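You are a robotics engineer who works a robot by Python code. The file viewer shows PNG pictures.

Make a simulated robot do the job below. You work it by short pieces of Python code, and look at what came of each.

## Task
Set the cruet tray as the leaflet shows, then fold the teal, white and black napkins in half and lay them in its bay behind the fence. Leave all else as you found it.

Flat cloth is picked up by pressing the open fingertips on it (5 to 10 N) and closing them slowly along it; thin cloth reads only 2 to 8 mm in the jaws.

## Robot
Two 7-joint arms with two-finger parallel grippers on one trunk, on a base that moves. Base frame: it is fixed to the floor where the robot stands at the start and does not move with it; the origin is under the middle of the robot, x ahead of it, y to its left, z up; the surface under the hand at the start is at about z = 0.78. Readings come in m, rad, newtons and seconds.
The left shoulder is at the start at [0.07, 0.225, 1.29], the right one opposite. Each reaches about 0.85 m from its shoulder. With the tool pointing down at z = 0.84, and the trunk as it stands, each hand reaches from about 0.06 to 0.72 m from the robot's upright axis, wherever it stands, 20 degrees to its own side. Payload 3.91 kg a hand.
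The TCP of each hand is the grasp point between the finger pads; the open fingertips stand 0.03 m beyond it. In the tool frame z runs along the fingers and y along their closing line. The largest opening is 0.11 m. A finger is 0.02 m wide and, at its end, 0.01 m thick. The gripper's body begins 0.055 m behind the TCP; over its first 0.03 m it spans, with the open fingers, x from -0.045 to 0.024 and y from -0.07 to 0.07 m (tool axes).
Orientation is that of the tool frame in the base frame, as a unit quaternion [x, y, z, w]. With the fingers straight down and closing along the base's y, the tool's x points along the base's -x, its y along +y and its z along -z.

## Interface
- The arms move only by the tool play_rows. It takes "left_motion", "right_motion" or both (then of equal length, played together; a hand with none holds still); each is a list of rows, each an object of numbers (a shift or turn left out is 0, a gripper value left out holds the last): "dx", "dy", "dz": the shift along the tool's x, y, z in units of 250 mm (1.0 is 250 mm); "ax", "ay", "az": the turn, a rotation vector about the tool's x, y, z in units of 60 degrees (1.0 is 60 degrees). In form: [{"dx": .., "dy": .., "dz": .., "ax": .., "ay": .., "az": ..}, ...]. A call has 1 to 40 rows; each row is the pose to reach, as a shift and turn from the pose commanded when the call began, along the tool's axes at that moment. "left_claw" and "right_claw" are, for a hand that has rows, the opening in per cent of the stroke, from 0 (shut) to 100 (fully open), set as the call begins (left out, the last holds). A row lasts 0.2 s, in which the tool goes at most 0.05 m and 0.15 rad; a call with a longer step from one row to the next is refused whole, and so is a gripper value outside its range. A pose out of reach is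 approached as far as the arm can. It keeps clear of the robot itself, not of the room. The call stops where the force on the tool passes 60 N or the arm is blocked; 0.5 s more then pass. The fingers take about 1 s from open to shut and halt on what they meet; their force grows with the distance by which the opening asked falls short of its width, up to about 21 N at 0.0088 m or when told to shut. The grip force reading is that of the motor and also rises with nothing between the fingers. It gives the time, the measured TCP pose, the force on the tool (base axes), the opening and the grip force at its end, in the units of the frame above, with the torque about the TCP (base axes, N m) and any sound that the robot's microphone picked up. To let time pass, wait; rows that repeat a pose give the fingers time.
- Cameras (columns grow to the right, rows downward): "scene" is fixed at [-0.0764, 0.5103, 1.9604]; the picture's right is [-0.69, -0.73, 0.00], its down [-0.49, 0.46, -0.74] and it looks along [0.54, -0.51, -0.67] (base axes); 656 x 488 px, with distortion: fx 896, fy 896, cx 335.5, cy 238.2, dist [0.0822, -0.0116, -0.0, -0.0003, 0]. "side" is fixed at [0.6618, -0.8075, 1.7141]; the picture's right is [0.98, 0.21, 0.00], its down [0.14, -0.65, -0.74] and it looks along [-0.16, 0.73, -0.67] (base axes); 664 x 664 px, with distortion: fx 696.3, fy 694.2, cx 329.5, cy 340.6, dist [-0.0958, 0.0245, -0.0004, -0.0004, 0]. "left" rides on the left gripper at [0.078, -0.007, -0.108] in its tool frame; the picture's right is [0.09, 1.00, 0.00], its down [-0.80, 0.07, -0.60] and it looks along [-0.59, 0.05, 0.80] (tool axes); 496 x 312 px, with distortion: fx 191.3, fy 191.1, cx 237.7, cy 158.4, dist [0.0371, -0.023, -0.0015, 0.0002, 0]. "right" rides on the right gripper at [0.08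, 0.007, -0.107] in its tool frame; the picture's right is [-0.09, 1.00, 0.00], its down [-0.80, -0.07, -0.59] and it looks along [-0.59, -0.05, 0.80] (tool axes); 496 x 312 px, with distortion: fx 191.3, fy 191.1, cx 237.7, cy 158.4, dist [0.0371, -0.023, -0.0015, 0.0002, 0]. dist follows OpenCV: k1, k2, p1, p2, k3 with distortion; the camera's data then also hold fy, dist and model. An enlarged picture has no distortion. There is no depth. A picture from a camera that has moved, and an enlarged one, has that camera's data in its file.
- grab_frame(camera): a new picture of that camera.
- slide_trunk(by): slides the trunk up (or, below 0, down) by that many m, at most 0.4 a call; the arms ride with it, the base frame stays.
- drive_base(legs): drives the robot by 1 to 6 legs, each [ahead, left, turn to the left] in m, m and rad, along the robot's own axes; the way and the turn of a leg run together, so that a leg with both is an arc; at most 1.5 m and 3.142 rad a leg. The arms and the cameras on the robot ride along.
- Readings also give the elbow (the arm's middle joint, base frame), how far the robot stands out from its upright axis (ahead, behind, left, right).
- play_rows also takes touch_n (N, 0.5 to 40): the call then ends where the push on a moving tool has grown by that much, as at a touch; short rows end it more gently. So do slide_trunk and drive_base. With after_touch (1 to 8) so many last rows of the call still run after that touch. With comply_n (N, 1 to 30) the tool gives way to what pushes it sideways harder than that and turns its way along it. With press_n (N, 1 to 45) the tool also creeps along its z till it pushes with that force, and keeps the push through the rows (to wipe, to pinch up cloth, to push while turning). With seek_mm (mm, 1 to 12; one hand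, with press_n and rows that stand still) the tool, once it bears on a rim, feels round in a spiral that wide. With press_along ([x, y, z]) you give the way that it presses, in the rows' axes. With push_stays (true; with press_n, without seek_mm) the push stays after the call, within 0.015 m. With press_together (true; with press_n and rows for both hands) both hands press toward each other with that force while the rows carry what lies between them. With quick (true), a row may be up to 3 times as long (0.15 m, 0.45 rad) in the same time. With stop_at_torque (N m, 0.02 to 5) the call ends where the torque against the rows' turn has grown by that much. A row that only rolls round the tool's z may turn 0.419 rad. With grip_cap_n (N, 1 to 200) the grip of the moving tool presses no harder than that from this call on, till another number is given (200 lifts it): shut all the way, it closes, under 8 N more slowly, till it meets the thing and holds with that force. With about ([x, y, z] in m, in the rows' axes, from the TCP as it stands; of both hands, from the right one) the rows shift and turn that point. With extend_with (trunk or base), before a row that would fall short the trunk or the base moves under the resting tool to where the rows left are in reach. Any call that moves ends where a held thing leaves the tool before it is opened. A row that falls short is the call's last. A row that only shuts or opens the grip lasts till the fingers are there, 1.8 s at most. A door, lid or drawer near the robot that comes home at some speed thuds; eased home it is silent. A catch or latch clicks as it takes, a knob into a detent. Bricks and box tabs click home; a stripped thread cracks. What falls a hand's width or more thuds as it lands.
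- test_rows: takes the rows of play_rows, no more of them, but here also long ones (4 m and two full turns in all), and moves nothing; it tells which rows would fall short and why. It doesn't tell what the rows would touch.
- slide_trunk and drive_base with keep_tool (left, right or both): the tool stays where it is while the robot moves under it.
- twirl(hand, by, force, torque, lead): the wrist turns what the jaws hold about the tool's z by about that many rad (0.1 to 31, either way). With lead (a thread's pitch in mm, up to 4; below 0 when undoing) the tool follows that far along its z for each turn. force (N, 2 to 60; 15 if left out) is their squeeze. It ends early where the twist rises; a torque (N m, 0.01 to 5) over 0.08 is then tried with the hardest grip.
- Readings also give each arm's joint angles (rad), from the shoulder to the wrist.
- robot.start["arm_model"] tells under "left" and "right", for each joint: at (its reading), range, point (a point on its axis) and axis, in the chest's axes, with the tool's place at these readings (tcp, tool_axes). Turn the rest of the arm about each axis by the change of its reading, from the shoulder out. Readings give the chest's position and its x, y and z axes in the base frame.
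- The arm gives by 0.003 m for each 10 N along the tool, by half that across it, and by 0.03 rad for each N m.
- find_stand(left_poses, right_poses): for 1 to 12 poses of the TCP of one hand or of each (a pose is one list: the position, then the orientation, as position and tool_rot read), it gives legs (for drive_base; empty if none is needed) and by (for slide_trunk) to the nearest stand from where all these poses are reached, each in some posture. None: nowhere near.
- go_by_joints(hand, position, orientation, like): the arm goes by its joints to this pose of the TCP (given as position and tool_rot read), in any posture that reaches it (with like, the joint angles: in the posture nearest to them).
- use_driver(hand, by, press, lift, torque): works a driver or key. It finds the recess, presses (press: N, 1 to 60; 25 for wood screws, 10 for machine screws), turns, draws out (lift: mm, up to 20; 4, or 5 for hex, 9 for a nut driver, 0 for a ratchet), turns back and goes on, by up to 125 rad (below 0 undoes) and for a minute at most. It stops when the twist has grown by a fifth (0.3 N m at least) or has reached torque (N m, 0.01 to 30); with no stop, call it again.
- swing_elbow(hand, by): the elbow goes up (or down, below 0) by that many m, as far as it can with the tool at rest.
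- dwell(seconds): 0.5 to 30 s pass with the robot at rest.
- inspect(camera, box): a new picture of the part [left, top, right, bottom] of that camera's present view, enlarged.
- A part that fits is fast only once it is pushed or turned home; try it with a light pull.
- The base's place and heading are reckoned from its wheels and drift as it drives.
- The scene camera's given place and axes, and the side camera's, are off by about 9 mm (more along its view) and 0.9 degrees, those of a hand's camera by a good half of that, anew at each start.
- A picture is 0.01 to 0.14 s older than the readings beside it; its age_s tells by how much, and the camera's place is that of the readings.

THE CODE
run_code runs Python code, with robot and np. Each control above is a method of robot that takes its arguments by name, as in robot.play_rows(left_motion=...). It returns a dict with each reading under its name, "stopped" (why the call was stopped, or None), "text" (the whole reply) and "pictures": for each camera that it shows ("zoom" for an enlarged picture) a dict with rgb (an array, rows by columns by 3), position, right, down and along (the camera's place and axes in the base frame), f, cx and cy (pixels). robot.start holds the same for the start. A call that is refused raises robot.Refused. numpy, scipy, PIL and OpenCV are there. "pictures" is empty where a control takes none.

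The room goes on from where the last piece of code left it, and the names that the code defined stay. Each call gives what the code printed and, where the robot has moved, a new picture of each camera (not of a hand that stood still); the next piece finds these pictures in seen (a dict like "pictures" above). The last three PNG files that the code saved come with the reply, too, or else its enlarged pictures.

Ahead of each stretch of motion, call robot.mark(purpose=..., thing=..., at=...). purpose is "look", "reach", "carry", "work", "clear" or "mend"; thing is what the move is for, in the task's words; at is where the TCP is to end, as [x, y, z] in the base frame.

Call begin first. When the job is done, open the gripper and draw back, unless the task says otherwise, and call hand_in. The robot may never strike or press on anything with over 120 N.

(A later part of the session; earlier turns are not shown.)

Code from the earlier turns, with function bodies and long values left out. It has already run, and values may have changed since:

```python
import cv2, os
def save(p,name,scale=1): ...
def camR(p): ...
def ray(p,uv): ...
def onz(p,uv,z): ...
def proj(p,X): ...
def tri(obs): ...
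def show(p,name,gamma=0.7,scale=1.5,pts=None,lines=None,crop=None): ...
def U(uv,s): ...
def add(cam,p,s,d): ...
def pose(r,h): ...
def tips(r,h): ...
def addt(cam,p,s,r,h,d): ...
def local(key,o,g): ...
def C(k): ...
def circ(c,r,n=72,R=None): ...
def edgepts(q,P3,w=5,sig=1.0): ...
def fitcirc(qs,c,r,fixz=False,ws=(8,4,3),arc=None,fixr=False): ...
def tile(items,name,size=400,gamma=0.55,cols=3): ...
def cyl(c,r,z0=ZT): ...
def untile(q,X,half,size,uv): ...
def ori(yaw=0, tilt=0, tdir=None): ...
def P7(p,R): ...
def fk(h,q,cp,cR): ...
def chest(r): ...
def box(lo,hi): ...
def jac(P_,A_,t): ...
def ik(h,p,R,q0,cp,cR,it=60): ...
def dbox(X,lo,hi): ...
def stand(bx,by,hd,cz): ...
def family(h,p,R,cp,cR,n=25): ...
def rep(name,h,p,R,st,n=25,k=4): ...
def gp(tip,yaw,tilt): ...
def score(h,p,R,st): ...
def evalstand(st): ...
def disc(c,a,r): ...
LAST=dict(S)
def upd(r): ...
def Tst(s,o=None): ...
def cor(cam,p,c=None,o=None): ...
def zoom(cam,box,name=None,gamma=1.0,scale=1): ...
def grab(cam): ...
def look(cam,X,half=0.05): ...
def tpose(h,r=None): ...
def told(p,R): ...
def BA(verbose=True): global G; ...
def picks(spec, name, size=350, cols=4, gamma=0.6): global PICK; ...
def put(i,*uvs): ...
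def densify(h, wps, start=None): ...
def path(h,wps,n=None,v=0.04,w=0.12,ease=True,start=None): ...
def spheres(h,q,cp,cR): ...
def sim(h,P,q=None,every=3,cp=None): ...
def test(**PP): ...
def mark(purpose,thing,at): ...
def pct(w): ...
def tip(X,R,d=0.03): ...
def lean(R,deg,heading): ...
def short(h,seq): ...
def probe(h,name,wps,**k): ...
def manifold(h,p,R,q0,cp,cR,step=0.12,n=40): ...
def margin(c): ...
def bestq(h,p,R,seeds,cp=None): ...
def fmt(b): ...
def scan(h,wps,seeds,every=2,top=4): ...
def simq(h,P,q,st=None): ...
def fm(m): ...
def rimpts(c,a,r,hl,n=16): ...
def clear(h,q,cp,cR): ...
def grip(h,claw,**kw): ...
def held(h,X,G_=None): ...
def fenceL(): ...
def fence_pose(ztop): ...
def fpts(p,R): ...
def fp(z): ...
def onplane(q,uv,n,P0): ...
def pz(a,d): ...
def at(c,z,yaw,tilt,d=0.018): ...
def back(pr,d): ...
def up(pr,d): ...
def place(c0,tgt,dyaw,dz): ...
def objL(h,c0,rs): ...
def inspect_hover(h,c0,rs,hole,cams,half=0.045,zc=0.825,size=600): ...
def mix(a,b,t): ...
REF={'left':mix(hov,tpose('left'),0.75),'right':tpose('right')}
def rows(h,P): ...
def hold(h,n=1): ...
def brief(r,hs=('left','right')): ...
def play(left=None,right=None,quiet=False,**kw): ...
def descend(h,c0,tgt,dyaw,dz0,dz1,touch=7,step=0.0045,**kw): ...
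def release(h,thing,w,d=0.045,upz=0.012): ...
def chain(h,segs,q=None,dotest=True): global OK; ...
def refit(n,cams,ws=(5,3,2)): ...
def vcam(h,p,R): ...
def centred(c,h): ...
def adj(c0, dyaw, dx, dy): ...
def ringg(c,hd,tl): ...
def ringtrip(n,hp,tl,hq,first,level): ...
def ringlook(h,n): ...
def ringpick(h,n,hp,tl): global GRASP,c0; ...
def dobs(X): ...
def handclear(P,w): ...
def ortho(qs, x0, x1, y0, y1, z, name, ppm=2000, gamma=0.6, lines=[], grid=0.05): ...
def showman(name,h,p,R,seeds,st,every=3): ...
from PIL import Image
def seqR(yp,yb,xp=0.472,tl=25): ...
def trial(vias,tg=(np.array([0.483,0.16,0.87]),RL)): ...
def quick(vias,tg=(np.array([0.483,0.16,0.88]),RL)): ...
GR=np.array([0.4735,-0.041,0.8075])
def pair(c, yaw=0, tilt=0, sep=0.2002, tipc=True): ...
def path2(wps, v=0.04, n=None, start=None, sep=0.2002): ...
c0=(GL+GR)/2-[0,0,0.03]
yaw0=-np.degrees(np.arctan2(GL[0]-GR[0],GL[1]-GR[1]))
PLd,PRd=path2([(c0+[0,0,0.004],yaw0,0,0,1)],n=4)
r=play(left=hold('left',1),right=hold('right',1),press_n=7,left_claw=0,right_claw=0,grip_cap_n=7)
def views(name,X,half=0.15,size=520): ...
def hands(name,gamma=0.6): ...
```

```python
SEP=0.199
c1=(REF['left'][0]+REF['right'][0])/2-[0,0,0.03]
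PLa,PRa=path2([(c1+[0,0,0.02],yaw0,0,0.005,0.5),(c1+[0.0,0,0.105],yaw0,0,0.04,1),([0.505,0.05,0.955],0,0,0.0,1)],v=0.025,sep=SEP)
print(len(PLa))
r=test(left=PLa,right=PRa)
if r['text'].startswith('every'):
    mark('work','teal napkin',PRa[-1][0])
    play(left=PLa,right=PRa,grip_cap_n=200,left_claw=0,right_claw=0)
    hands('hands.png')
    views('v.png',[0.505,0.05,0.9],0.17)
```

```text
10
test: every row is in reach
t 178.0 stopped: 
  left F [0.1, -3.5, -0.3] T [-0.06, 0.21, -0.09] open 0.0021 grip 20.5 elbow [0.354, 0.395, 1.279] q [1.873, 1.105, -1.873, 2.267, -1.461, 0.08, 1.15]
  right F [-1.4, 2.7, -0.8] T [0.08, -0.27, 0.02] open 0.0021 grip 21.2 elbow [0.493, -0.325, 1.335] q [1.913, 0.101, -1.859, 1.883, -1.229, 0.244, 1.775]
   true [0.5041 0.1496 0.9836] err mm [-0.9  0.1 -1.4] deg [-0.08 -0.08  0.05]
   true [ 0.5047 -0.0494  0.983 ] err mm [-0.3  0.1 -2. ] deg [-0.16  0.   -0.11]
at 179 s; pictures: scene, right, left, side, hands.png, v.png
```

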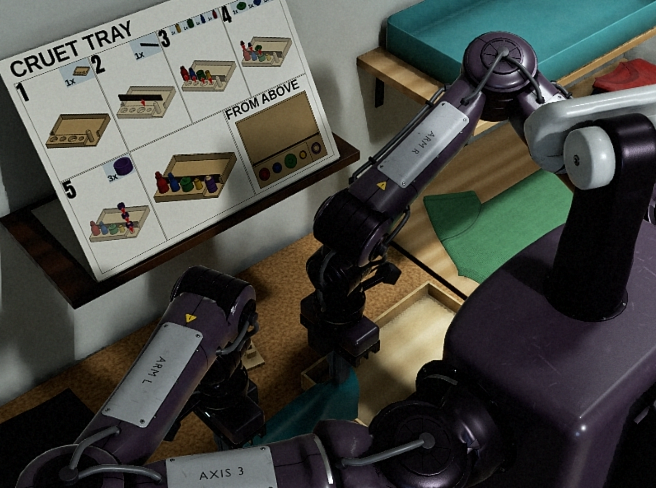

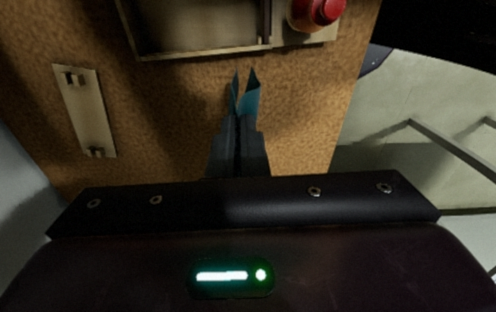

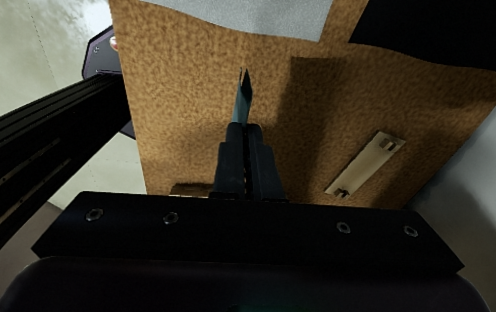

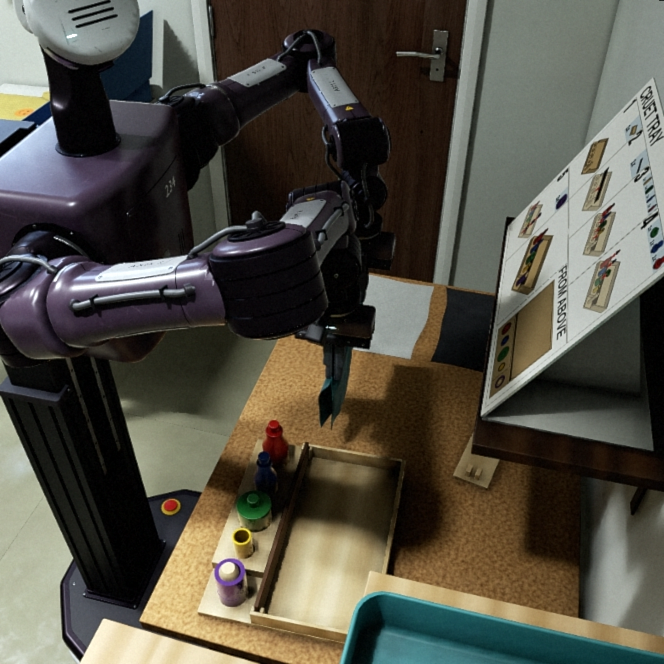

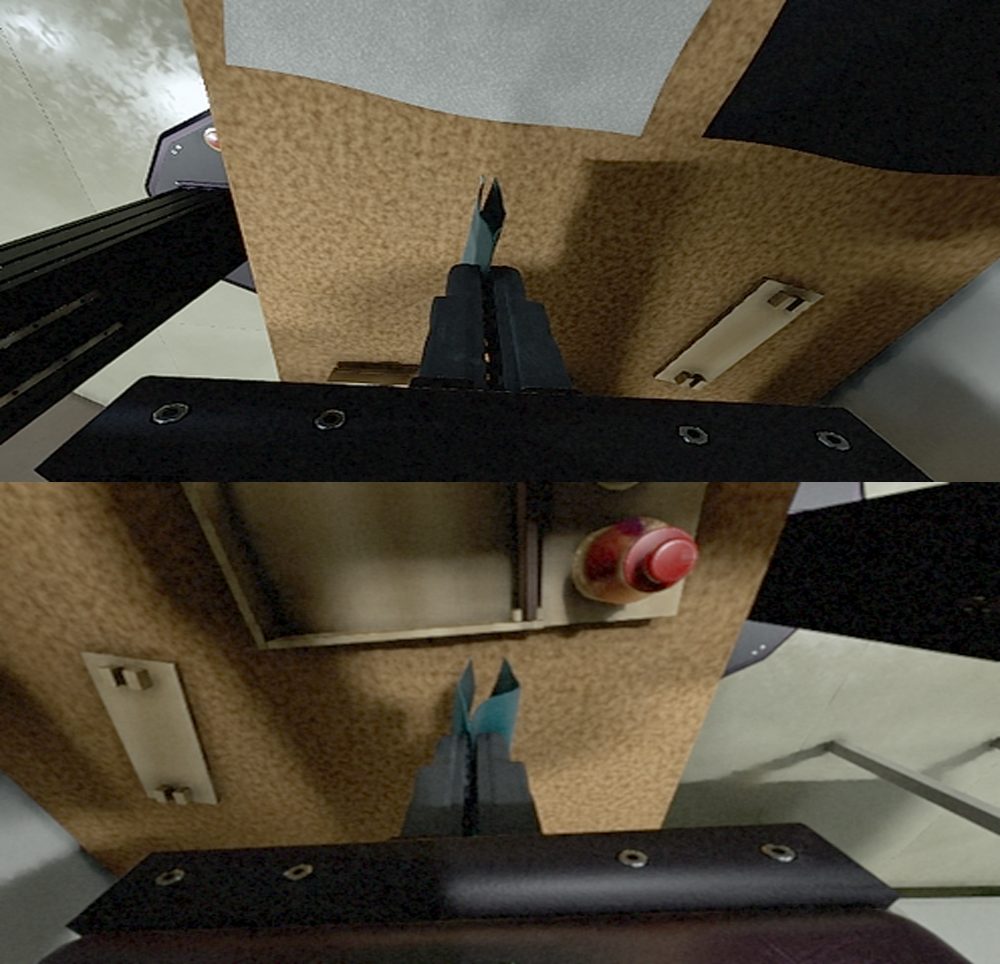

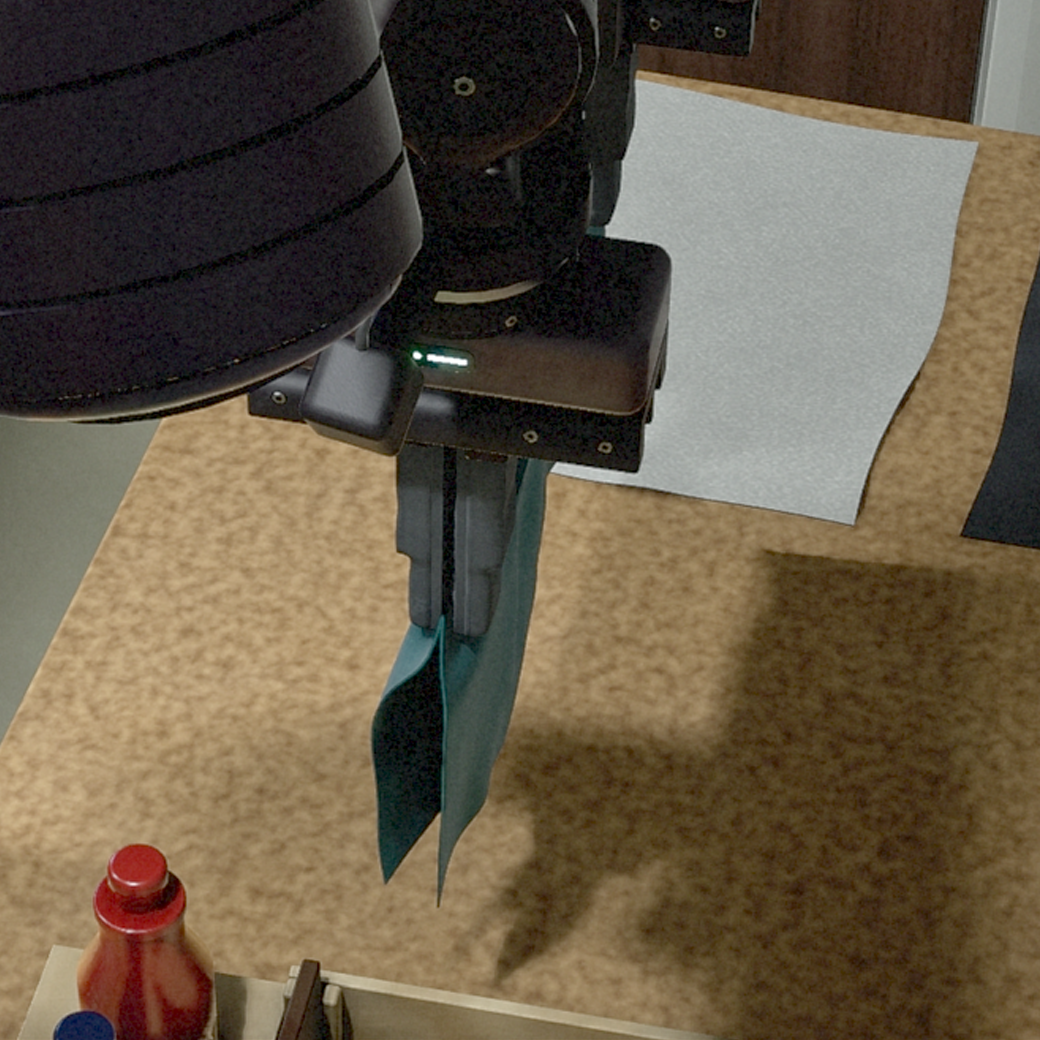

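```python
def unt(q,X,half,size,uv):
    X=np.array(X,float); c=proj(q,X)[0]; h=half*q['f']/np.linalg.norm(q['position']-X); s=size/(2*h)
    return (np.array(uv,float)-size/2)/s+c
def handpic(h):
    p=zoom(h,[20,0,476,220]); return cor(h,p)
def unh(q,uv):
    H,W=np.asarray(q['rgb']).shape[:2]; return (np.array(uv,float)+0.5)*W/1000-0.5
X=[0.505,0.05,0.9]; qs=look('side',X,0.17); qr=handpic('right'); print(np.asarray(qr['rgb']).shape)
for a,b in(((386,882),(505,176)),((439,906),(471,179)),((442,622),(470,250))):
    print(tri([(qs,unt(qs,X,0.17,1040,a)),(qr,unh(qr,b))]))
```

```text
(312, 496, 3)
(array([ 0.4907, -0.0971,  0.882 ]), [0.0033, 0.0033])
(array([ 0.5062, -0.0961,  0.8733]), [0.0039, 0.0039])
(array([ 0.5062, -0.0932,  0.9904]), [0.0035, 0.0035])
at 179 s; pictures: 641_zoom.png, 642_zoom.png
```

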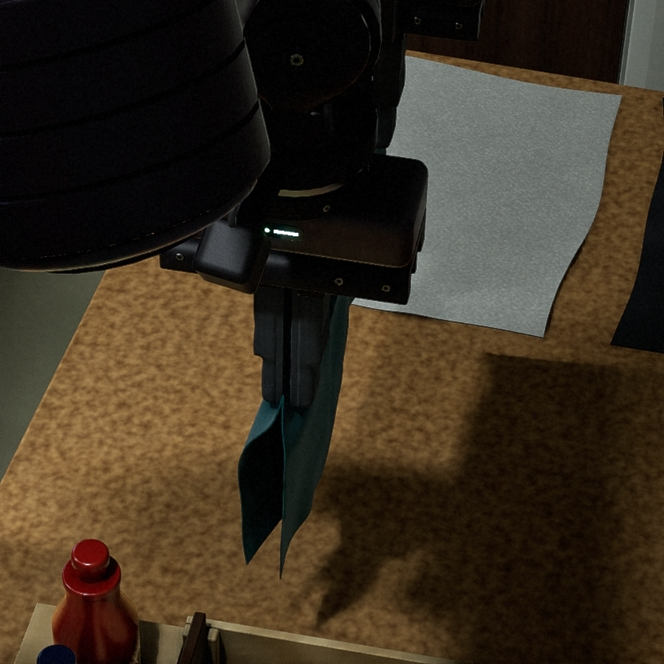

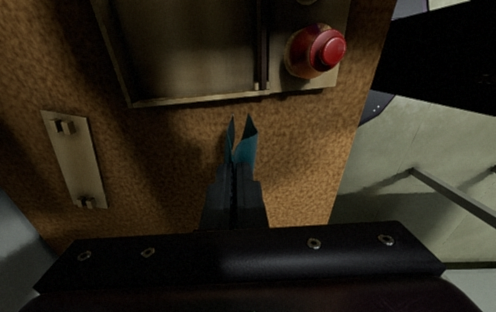

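```python
SEP=0.198; YB=-0.237
PLa,PRa=path2([([0.515,-0.10,0.957],0,0,0.05,1),([0.508,YB,0.955],0,0,0.02,1),([0.490,YB,0.906],0,4,0.01,0.5),([0.506,YB,0.889],0,7,0.01,0.4),([0.54,YB,0.858],0,12,0,0.4)],v=0.032,sep=SEP)
PLb,PRb=path2([([0.592,YB,0.799],0,20,0,0.4)],v=0.032,sep=SEP,start=(PLa[-1],PRa[-1]))
print(len(PLa),len(PLb))
for h,P in(('left',PLa+PLb),('right',PRa+PRb)):
    m,Q=simq(h,P,np.array(LAST[h+'_joint angles'])); print(h,fm(m),Q[-1].round(2),np.abs(np.diff(np.array(Q),axis=0)).max(),handclear(P,0.014))
for p,R in PRa+PRb: print((p+R.apply([0,0,0.03])).round(3),end=' ')
r=test(left=PLa+PLb,right=PRa+PRb)
```

```text
19 9
left {'sh1': (0.017, 27), 'ua': (0.005, 27), 'jl': (0.03, 0)} [ 1.46 -0.27 -2.16  0.76 -1.27  0.62  1.06] 0.11551229910034944 {'cam': (0.099, 27), 'body': (0.053, 27), 'fing': (0.004, 27)}
right {'sh1': (0.02, 27), 'jl': (0.152, 9)} [ 1.64  0.52 -2.29  1.33 -1.15  0.47  0.78] 0.11050715976667436 {'cam': (0.099, 27), 'body': (0.053, 27), 'fing': (0.004, 27)}
[ 0.506 -0.064  0.953] [ 0.507 -0.089  0.954] [ 0.51  -0.121  0.955] [ 0.512 -0.152  0.956] [ 0.513 -0.184  0.956] [ 0.513 -0.215  0.957] [ 0.513 -0.247  0.956] [ 0.511 -0.279  0.956] [ 0.509 -0.31   0.955] [ 0.505 -0.334  0.947] [ 0.499 -0.336  0.931] [ 0.494 -0.336  0.916] [ 0.494 -0.336  0.902] [ 0.502 -0.336  0.893] [ 0.511 -0.336  0.884] [ 0.52  -0.336  0.876] [ 0.529 -0.336  0.868] [ 0.536 -0.336  0.862] [ 0.54  -0.336  0.858] [ 0.543 -0.336  0.854] [ 0.549 -0.336  0.848] [ 0.556 -0.336  0.84 ] [ 0.563 -0.336  0.832] [ 0.569 -0.336  0.824] [ 0.576 -0.336  0.817] [ 0.583 -0.336  0.809] [ 0.589 -0.336  0.803] [ 0.592 -0.336  0.799] test: every row is in reach
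at 179 s; pictures: scene, side
```

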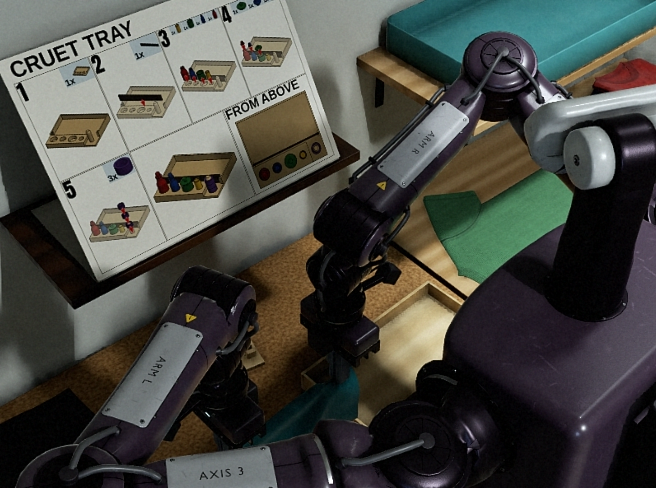

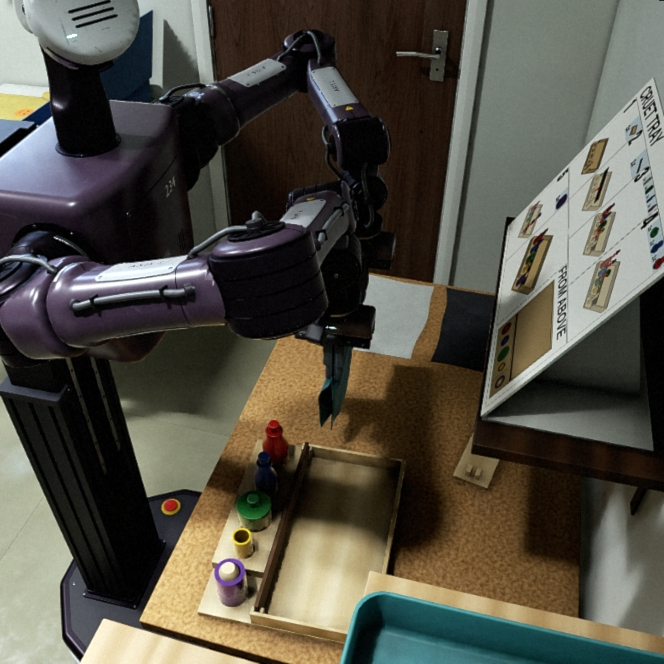

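```python
mark('carry','teal napkin',PRb[-1][0])
play(left=PLa,right=PRa)
hands('hands.png')
views('v.png',[0.54,-0.237,0.83],0.17)
```

```text
t 183.3 stopped: 
  left F [0.1, -2.4, 1.3] T [-0.29, -0.02, -0.11] open 0.0021 grip 21.1 elbow [0.506, 0.113, 1.269] q [1.696, -0.016, -2.035, 1.471, -1.133, 0.372, 1.491]
  right F [-3.0, 2.3, 2.5] T [0.02, -0.48, 0.16] open 0.0021 grip 20.8 elbow [0.422, -0.52, 1.286] q [1.841, 0.81, -2.246, 1.852, -1.182, 0.222, 0.977]
   true [ 0.5465 -0.1398  0.8869] err mm [ 0.2 -1.8 -0.4] deg [-0.01 -0.15 -0.2 ]
   true [ 0.5457 -0.3387  0.8858] err mm [-0.6 -2.7 -1.5] deg [-0.07  0.09 -0.03]
at 185 s; pictures: scene, right, left, side, hands.png, v.png
```

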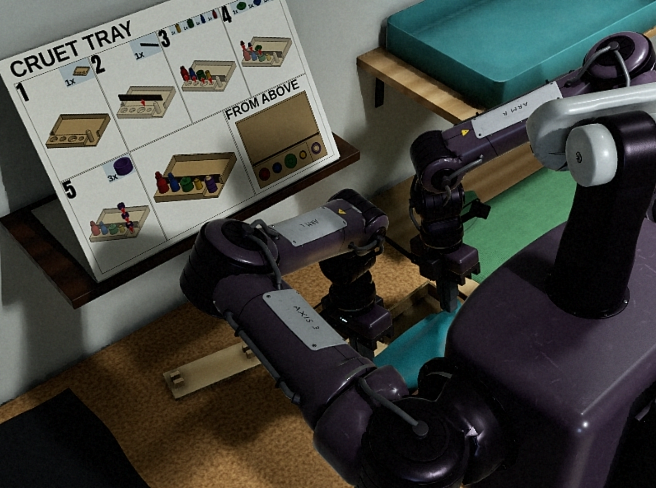

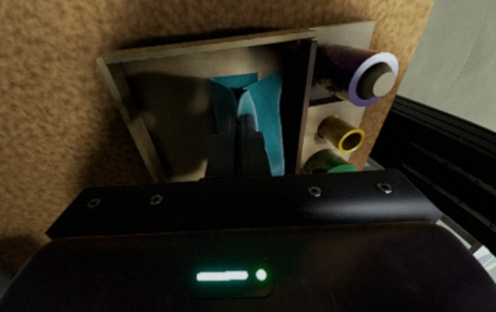

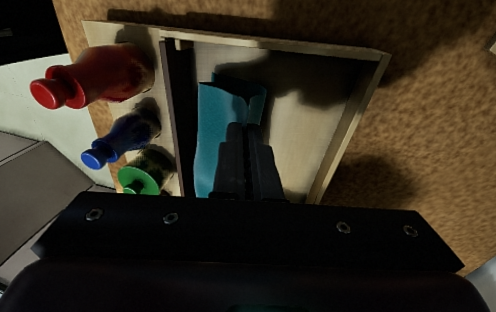

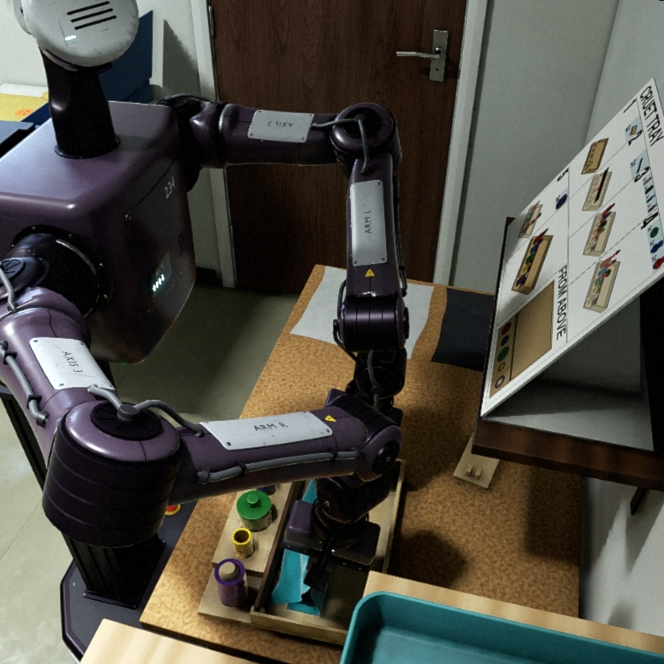

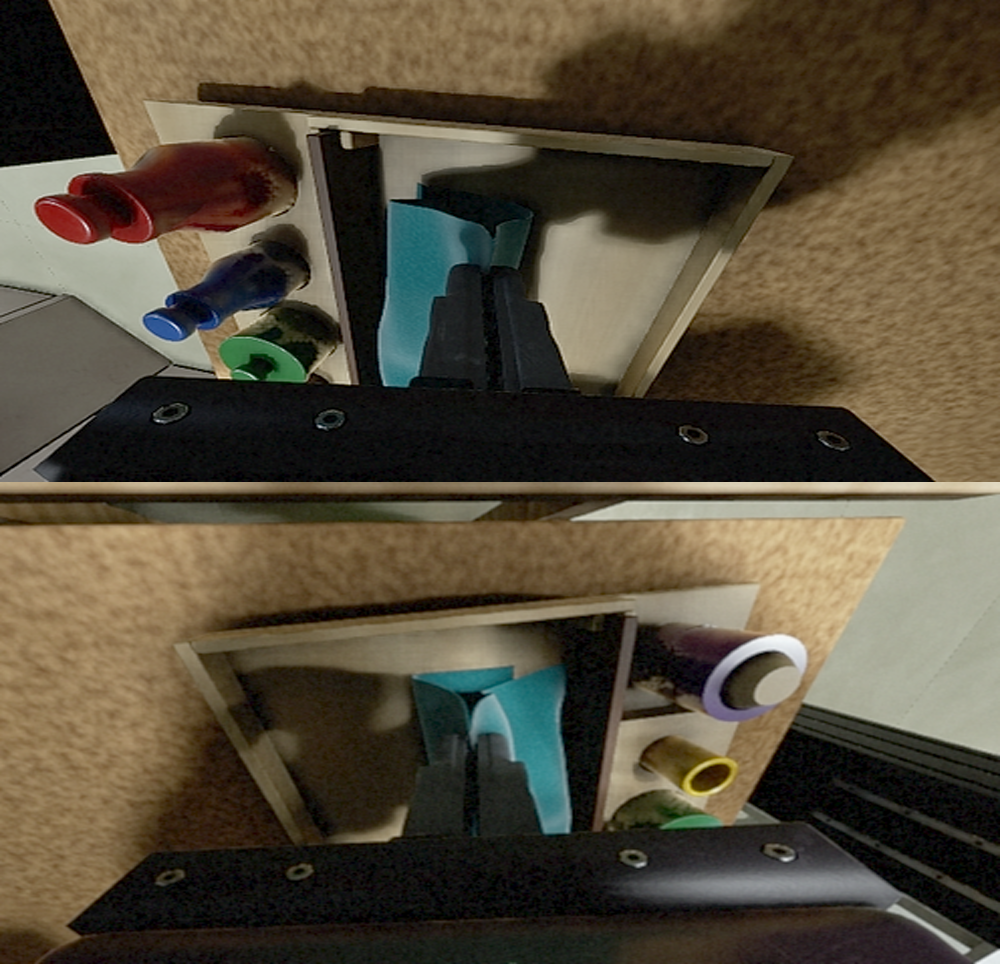

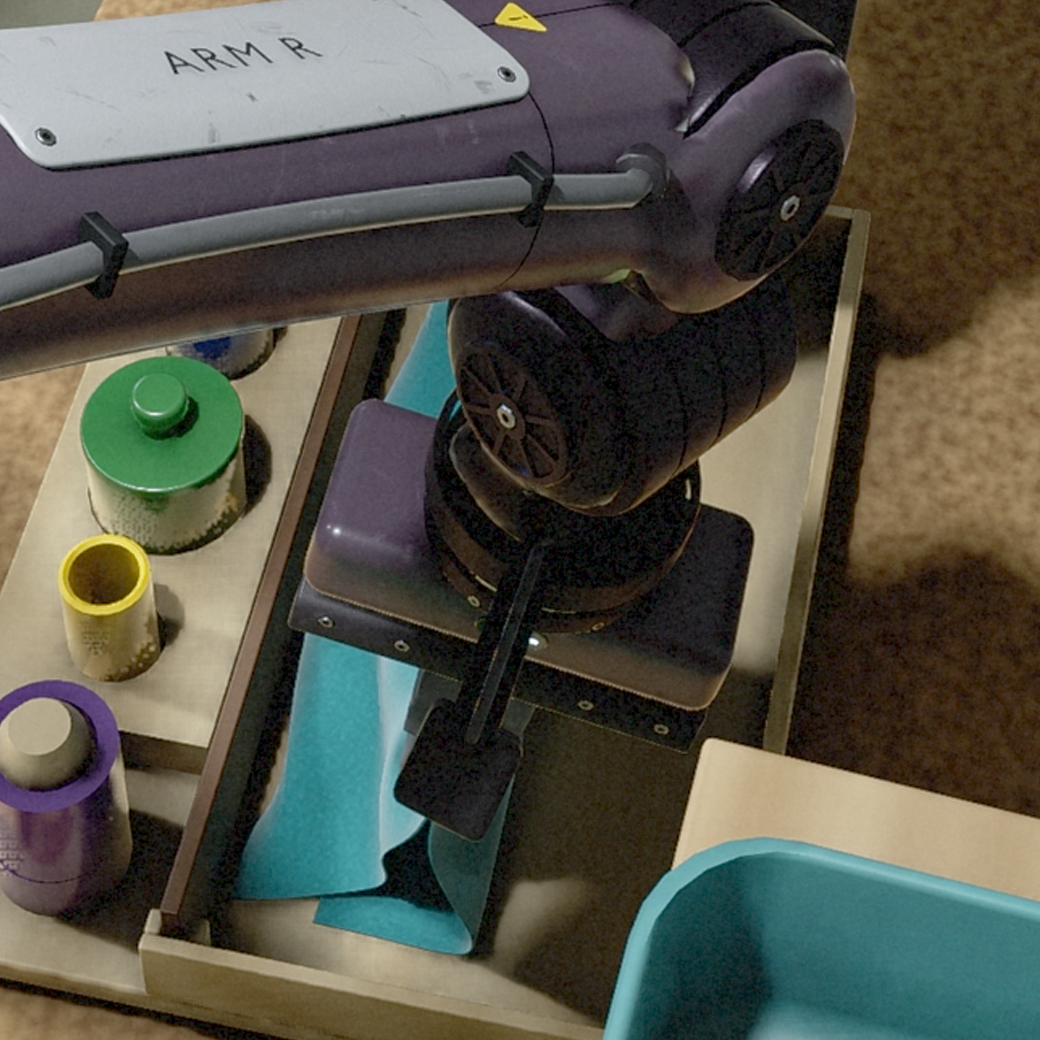

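```python
ql=handpic('left'); qr=handpic('right'); X=[0.54,-0.237,0.83]; qs=look('side',X,0.17)
for nm,q,uv,z in(('L top',ql,(389,199),0.794),('L bot',ql,(418,183),0.7915),('R top',qr,(566,664-482),0.794),('R bot',qr,(514,666-482),0.7915)):
    print(nm,onz(q,unh(q,uv),z).round(4))
for nm,uv,z in(('S top',(234,897),0.794),('S bot',(314,923),0.7915)):
    print(nm,onz(qs,unt(qs,X,0.17,1040,uv),z).round(4))
ortho([ql,qr,qs],0.45,0.64,-0.41,-0.07,0.792,'o.png',ppm=1500,gamma=0.5)
```

```text
L top [ 0.4815 -0.0991  0.794 ]
L bot [ 0.4939 -0.0918  0.7915]
R top [ 0.4807 -0.3823  0.794 ]
R bot [ 0.504  -0.3837  0.7915]
S top [ 0.4799 -0.3597  0.794 ]
S bot [ 0.5049 -0.3611  0.7915]
at 185 s; pictures: o.png
```

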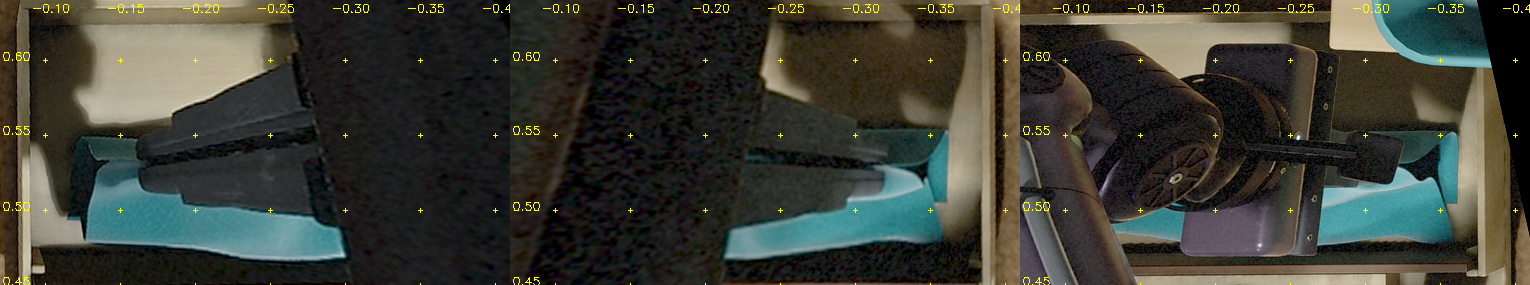

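```python
def hands(name,gamma=0.6):
    ims=[]; global HP; HP={}
    for h in('left','right'):
        q=cor(h,zoom(h,[70,0,420,220])); HP[h]=q; a=np.asarray(q['rgb']); a=(255*(a/255.)**gamma).astype(np.uint8)
        ims.append(cv2.resize(a,(992,624),interpolation=cv2.INTER_CUBIC))
    Image.fromarray(np.vstack(ims)).save(name)
PLb,PRb=path2([([0.575,YB,0.838],0,13,0.01,0.4),([0.593,YB,0.821],0,13,0.008,0.35),([0.596,YB,0.800],0,12,0,0.3)],v=0.032,sep=SEP)
print(len(PLb),handclear(PLb,0.014),handclear(PRb,0.014))
r=test(left=PLb,right=PRb)
if r['text'].startswith('every'):
    play(left=PLb,right=PRb)
    hands('hands.png')
    X=[0.55,-0.237,0.81]; qs=look('side',X,0.17); tile([(qs,np.array(X),0.17,[])],'v.png',size=1040)
    ortho([HP['left'],HP['right'],qs],0.45,0.64,-0.41,-0.07,0.793,'o.png',ppm=1500,gamma=0.5)
```

```text
10 {'cam': (0.105, 9), 'body': (0.059, 9), 'fing': (0.002, 9)} {'cam': (0.105, 9), 'body': (0.059, 9), 'fing': (0.002, 9)}
test: every row is in reach
t 188.0 stopped: 
  left F [0.5, -1.8, 0.8] T [-0.11, -0.04, -0.05] open 0.0021 grip 21.0 elbow [0.503, 0.08, 1.228] q [1.566, -0.134, -2.168, 1.11, -1.077, 0.45, 1.295]
  right F [-1.5, 0.6, 1.6] T [0.23, -0.32, 0.02] open 0.0021 grip 21.1 elbow [0.458, -0.482, 1.246] q [1.639, 0.646, -2.194, 1.515, -1.127, 0.237, 0.855]
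   true [ 0.6021 -0.1358  0.8284] err mm [-0.2  2.2 -0.9] deg [-0.16  0.18 -0.1 ]
   true [ 0.6019 -0.3339  0.8302] err mm [-0.4  2.1  0.9] deg [-0.08 -0.22 -0.11]
at 188 s; pictures: scene, right, left, side, hands.png, v.png, o.png
```

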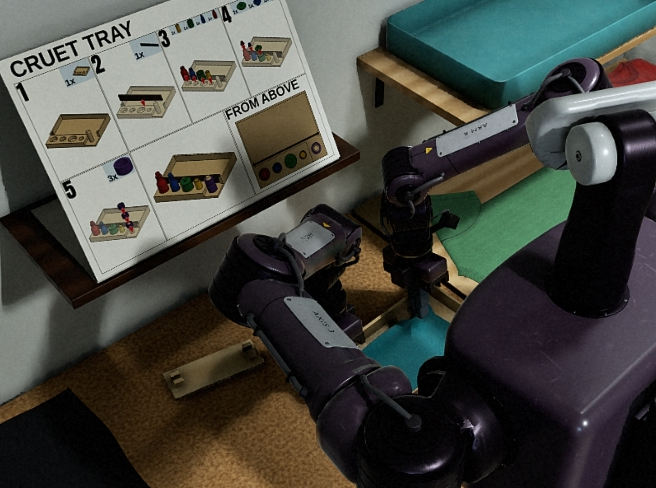

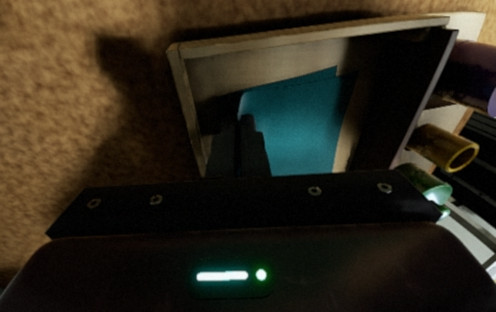

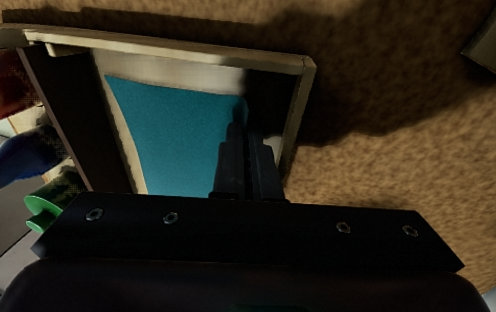

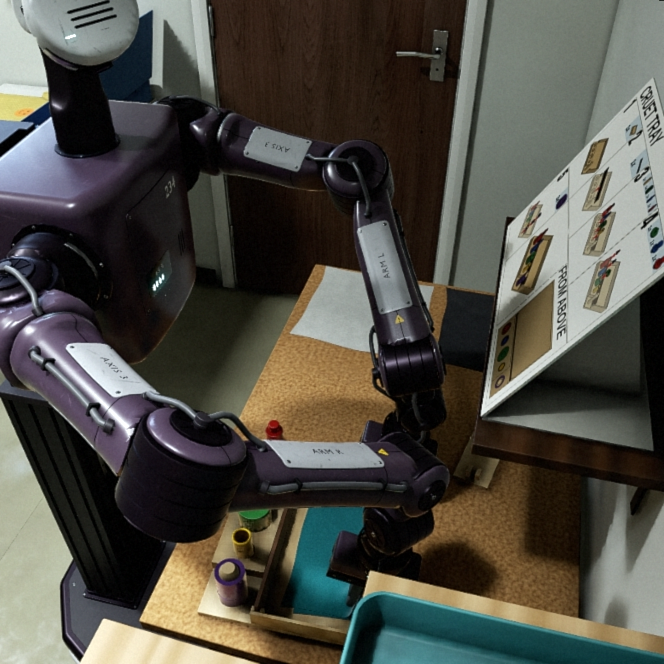

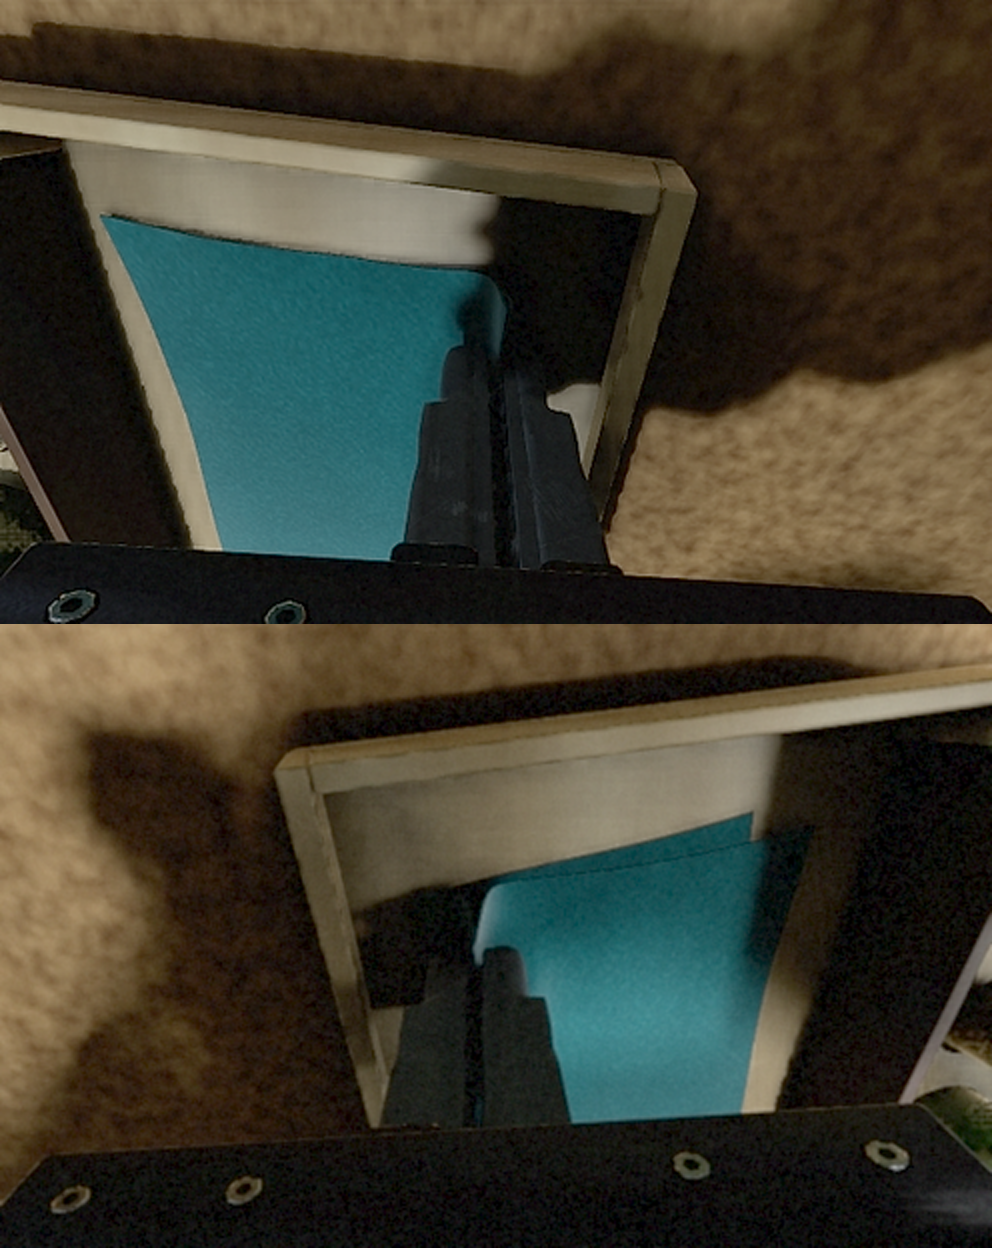

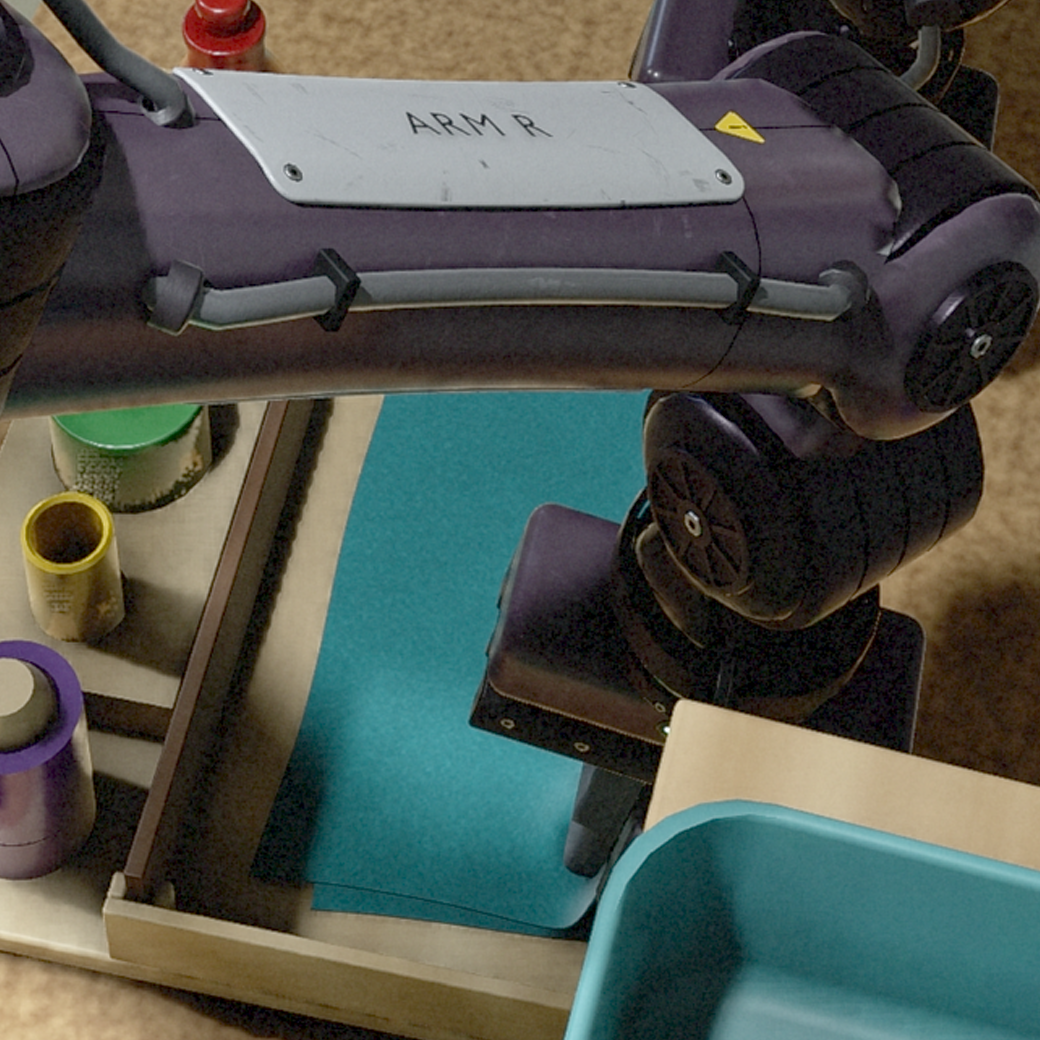

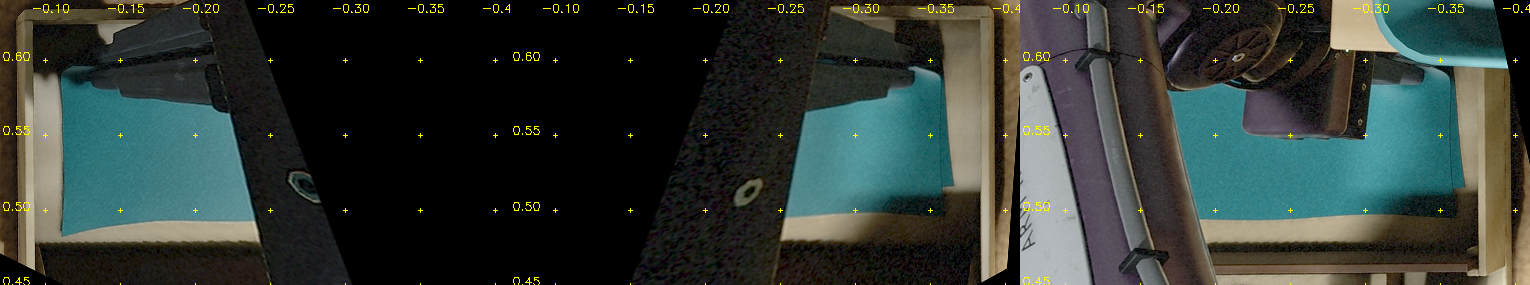

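```python
it=[]
for h,X in(('left',[0.597,-0.12,0.80]),('right',[0.597,-0.35,0.80])):
    it.append((look(h,X,0.04),np.array(X),0.04,[]))
X=[0.597,-0.35,0.80]; it.append((look('side',X,0.04),np.array(X),0.04,[]))
X=[0.597,-0.25,0.80]; it.append((look('scene',X,0.13),np.array(X),0.13,[]))
tile(it,'v.png',size=600,gamma=0.35,cols=2)
```

```text
at 188 s; pictures: v.png
```

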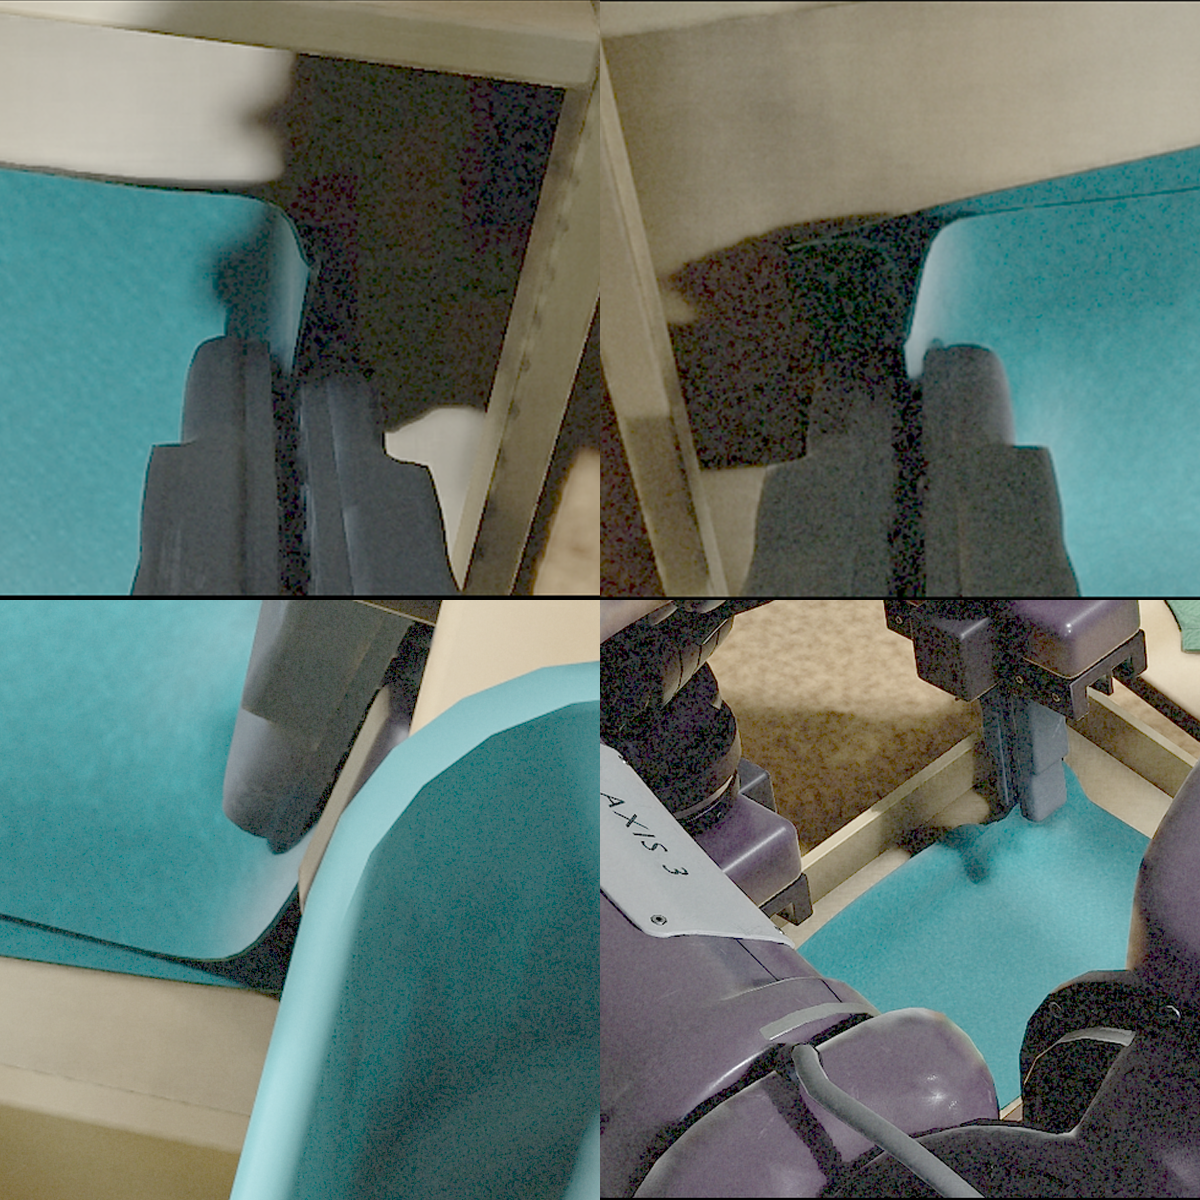

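```python
PLm,PRm=path2([([0.575,YB,0.83],0,10,0.01,0.7),([0.505,YB,0.905],0,2,0.01,0.7),([0.490,YB,0.913],0,0,0.005,0.4),([0.480,YB,0.910],0,0,0,0.3)],v=0.032,sep=SEP)
print(len(PLm),handclear(PLm,0.003),handclear(PRm,0.003))
r=test(left=PLm,right=PRm)
def obs(X,name='v.png',half=0.07,gamma=0.45):
    x,z=X; it=[]
    for h,Y in(('left',[x,-0.115,z]),('right',[x,-0.36,z]),('side',[x,-0.36,z])):
        it.append((look(h,Y,half),np.array(Y),half,[]))
    Y=[x,-0.237,z]; it.append((look('scene',Y,0.15),np.array(Y),0.15,[]))
    tile(it,name,size=600,gamma=gamma,cols=2); return it
if r['text'].startswith('every'):
    mark('mend','teal napkin',PRm[-1][0])
    play(left=PLm,right=PRm)
    it=obs((0.485,0.83))
```

```text
11 {'cam': (0.112, 0), 'body': (0.065, 0), 'fing': (0.014, 0)} {'cam': (0.113, 0), 'body': (0.066, 0), 'fing': (0.015, 0)}
test: every row is in reach
t 190.7 stopped: 
  left F [2.7, -2.2, -0.3] T [0.08, 0.36, -0.03] open 0.0021 grip 21.3 elbow [0.502, 0.133, 1.302] q [1.798, 0.052, -1.885, 1.892, -1.216, 0.124, 1.829]
  right F [0.7, 1.7, 0.7] T [0.35, 0.0, 0.09] open 0.0021 grip 21.4 elbow [0.346, -0.578, 1.284] q [1.946, 1.127, -2.135, 2.32, -1.299, -0.033, 1.143]
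   true [ 0.4794 -0.138   0.94  ] err mm [-0.6 -0.  -0. ] deg [0.16 0.32 0.05]
   true [ 0.4793 -0.3356  0.9405] err mm [-0.7  0.4  0.5] deg [ 0.24  0.08 -0.11]
at 191 s; pictures: scene, right, left, side, v.png
```

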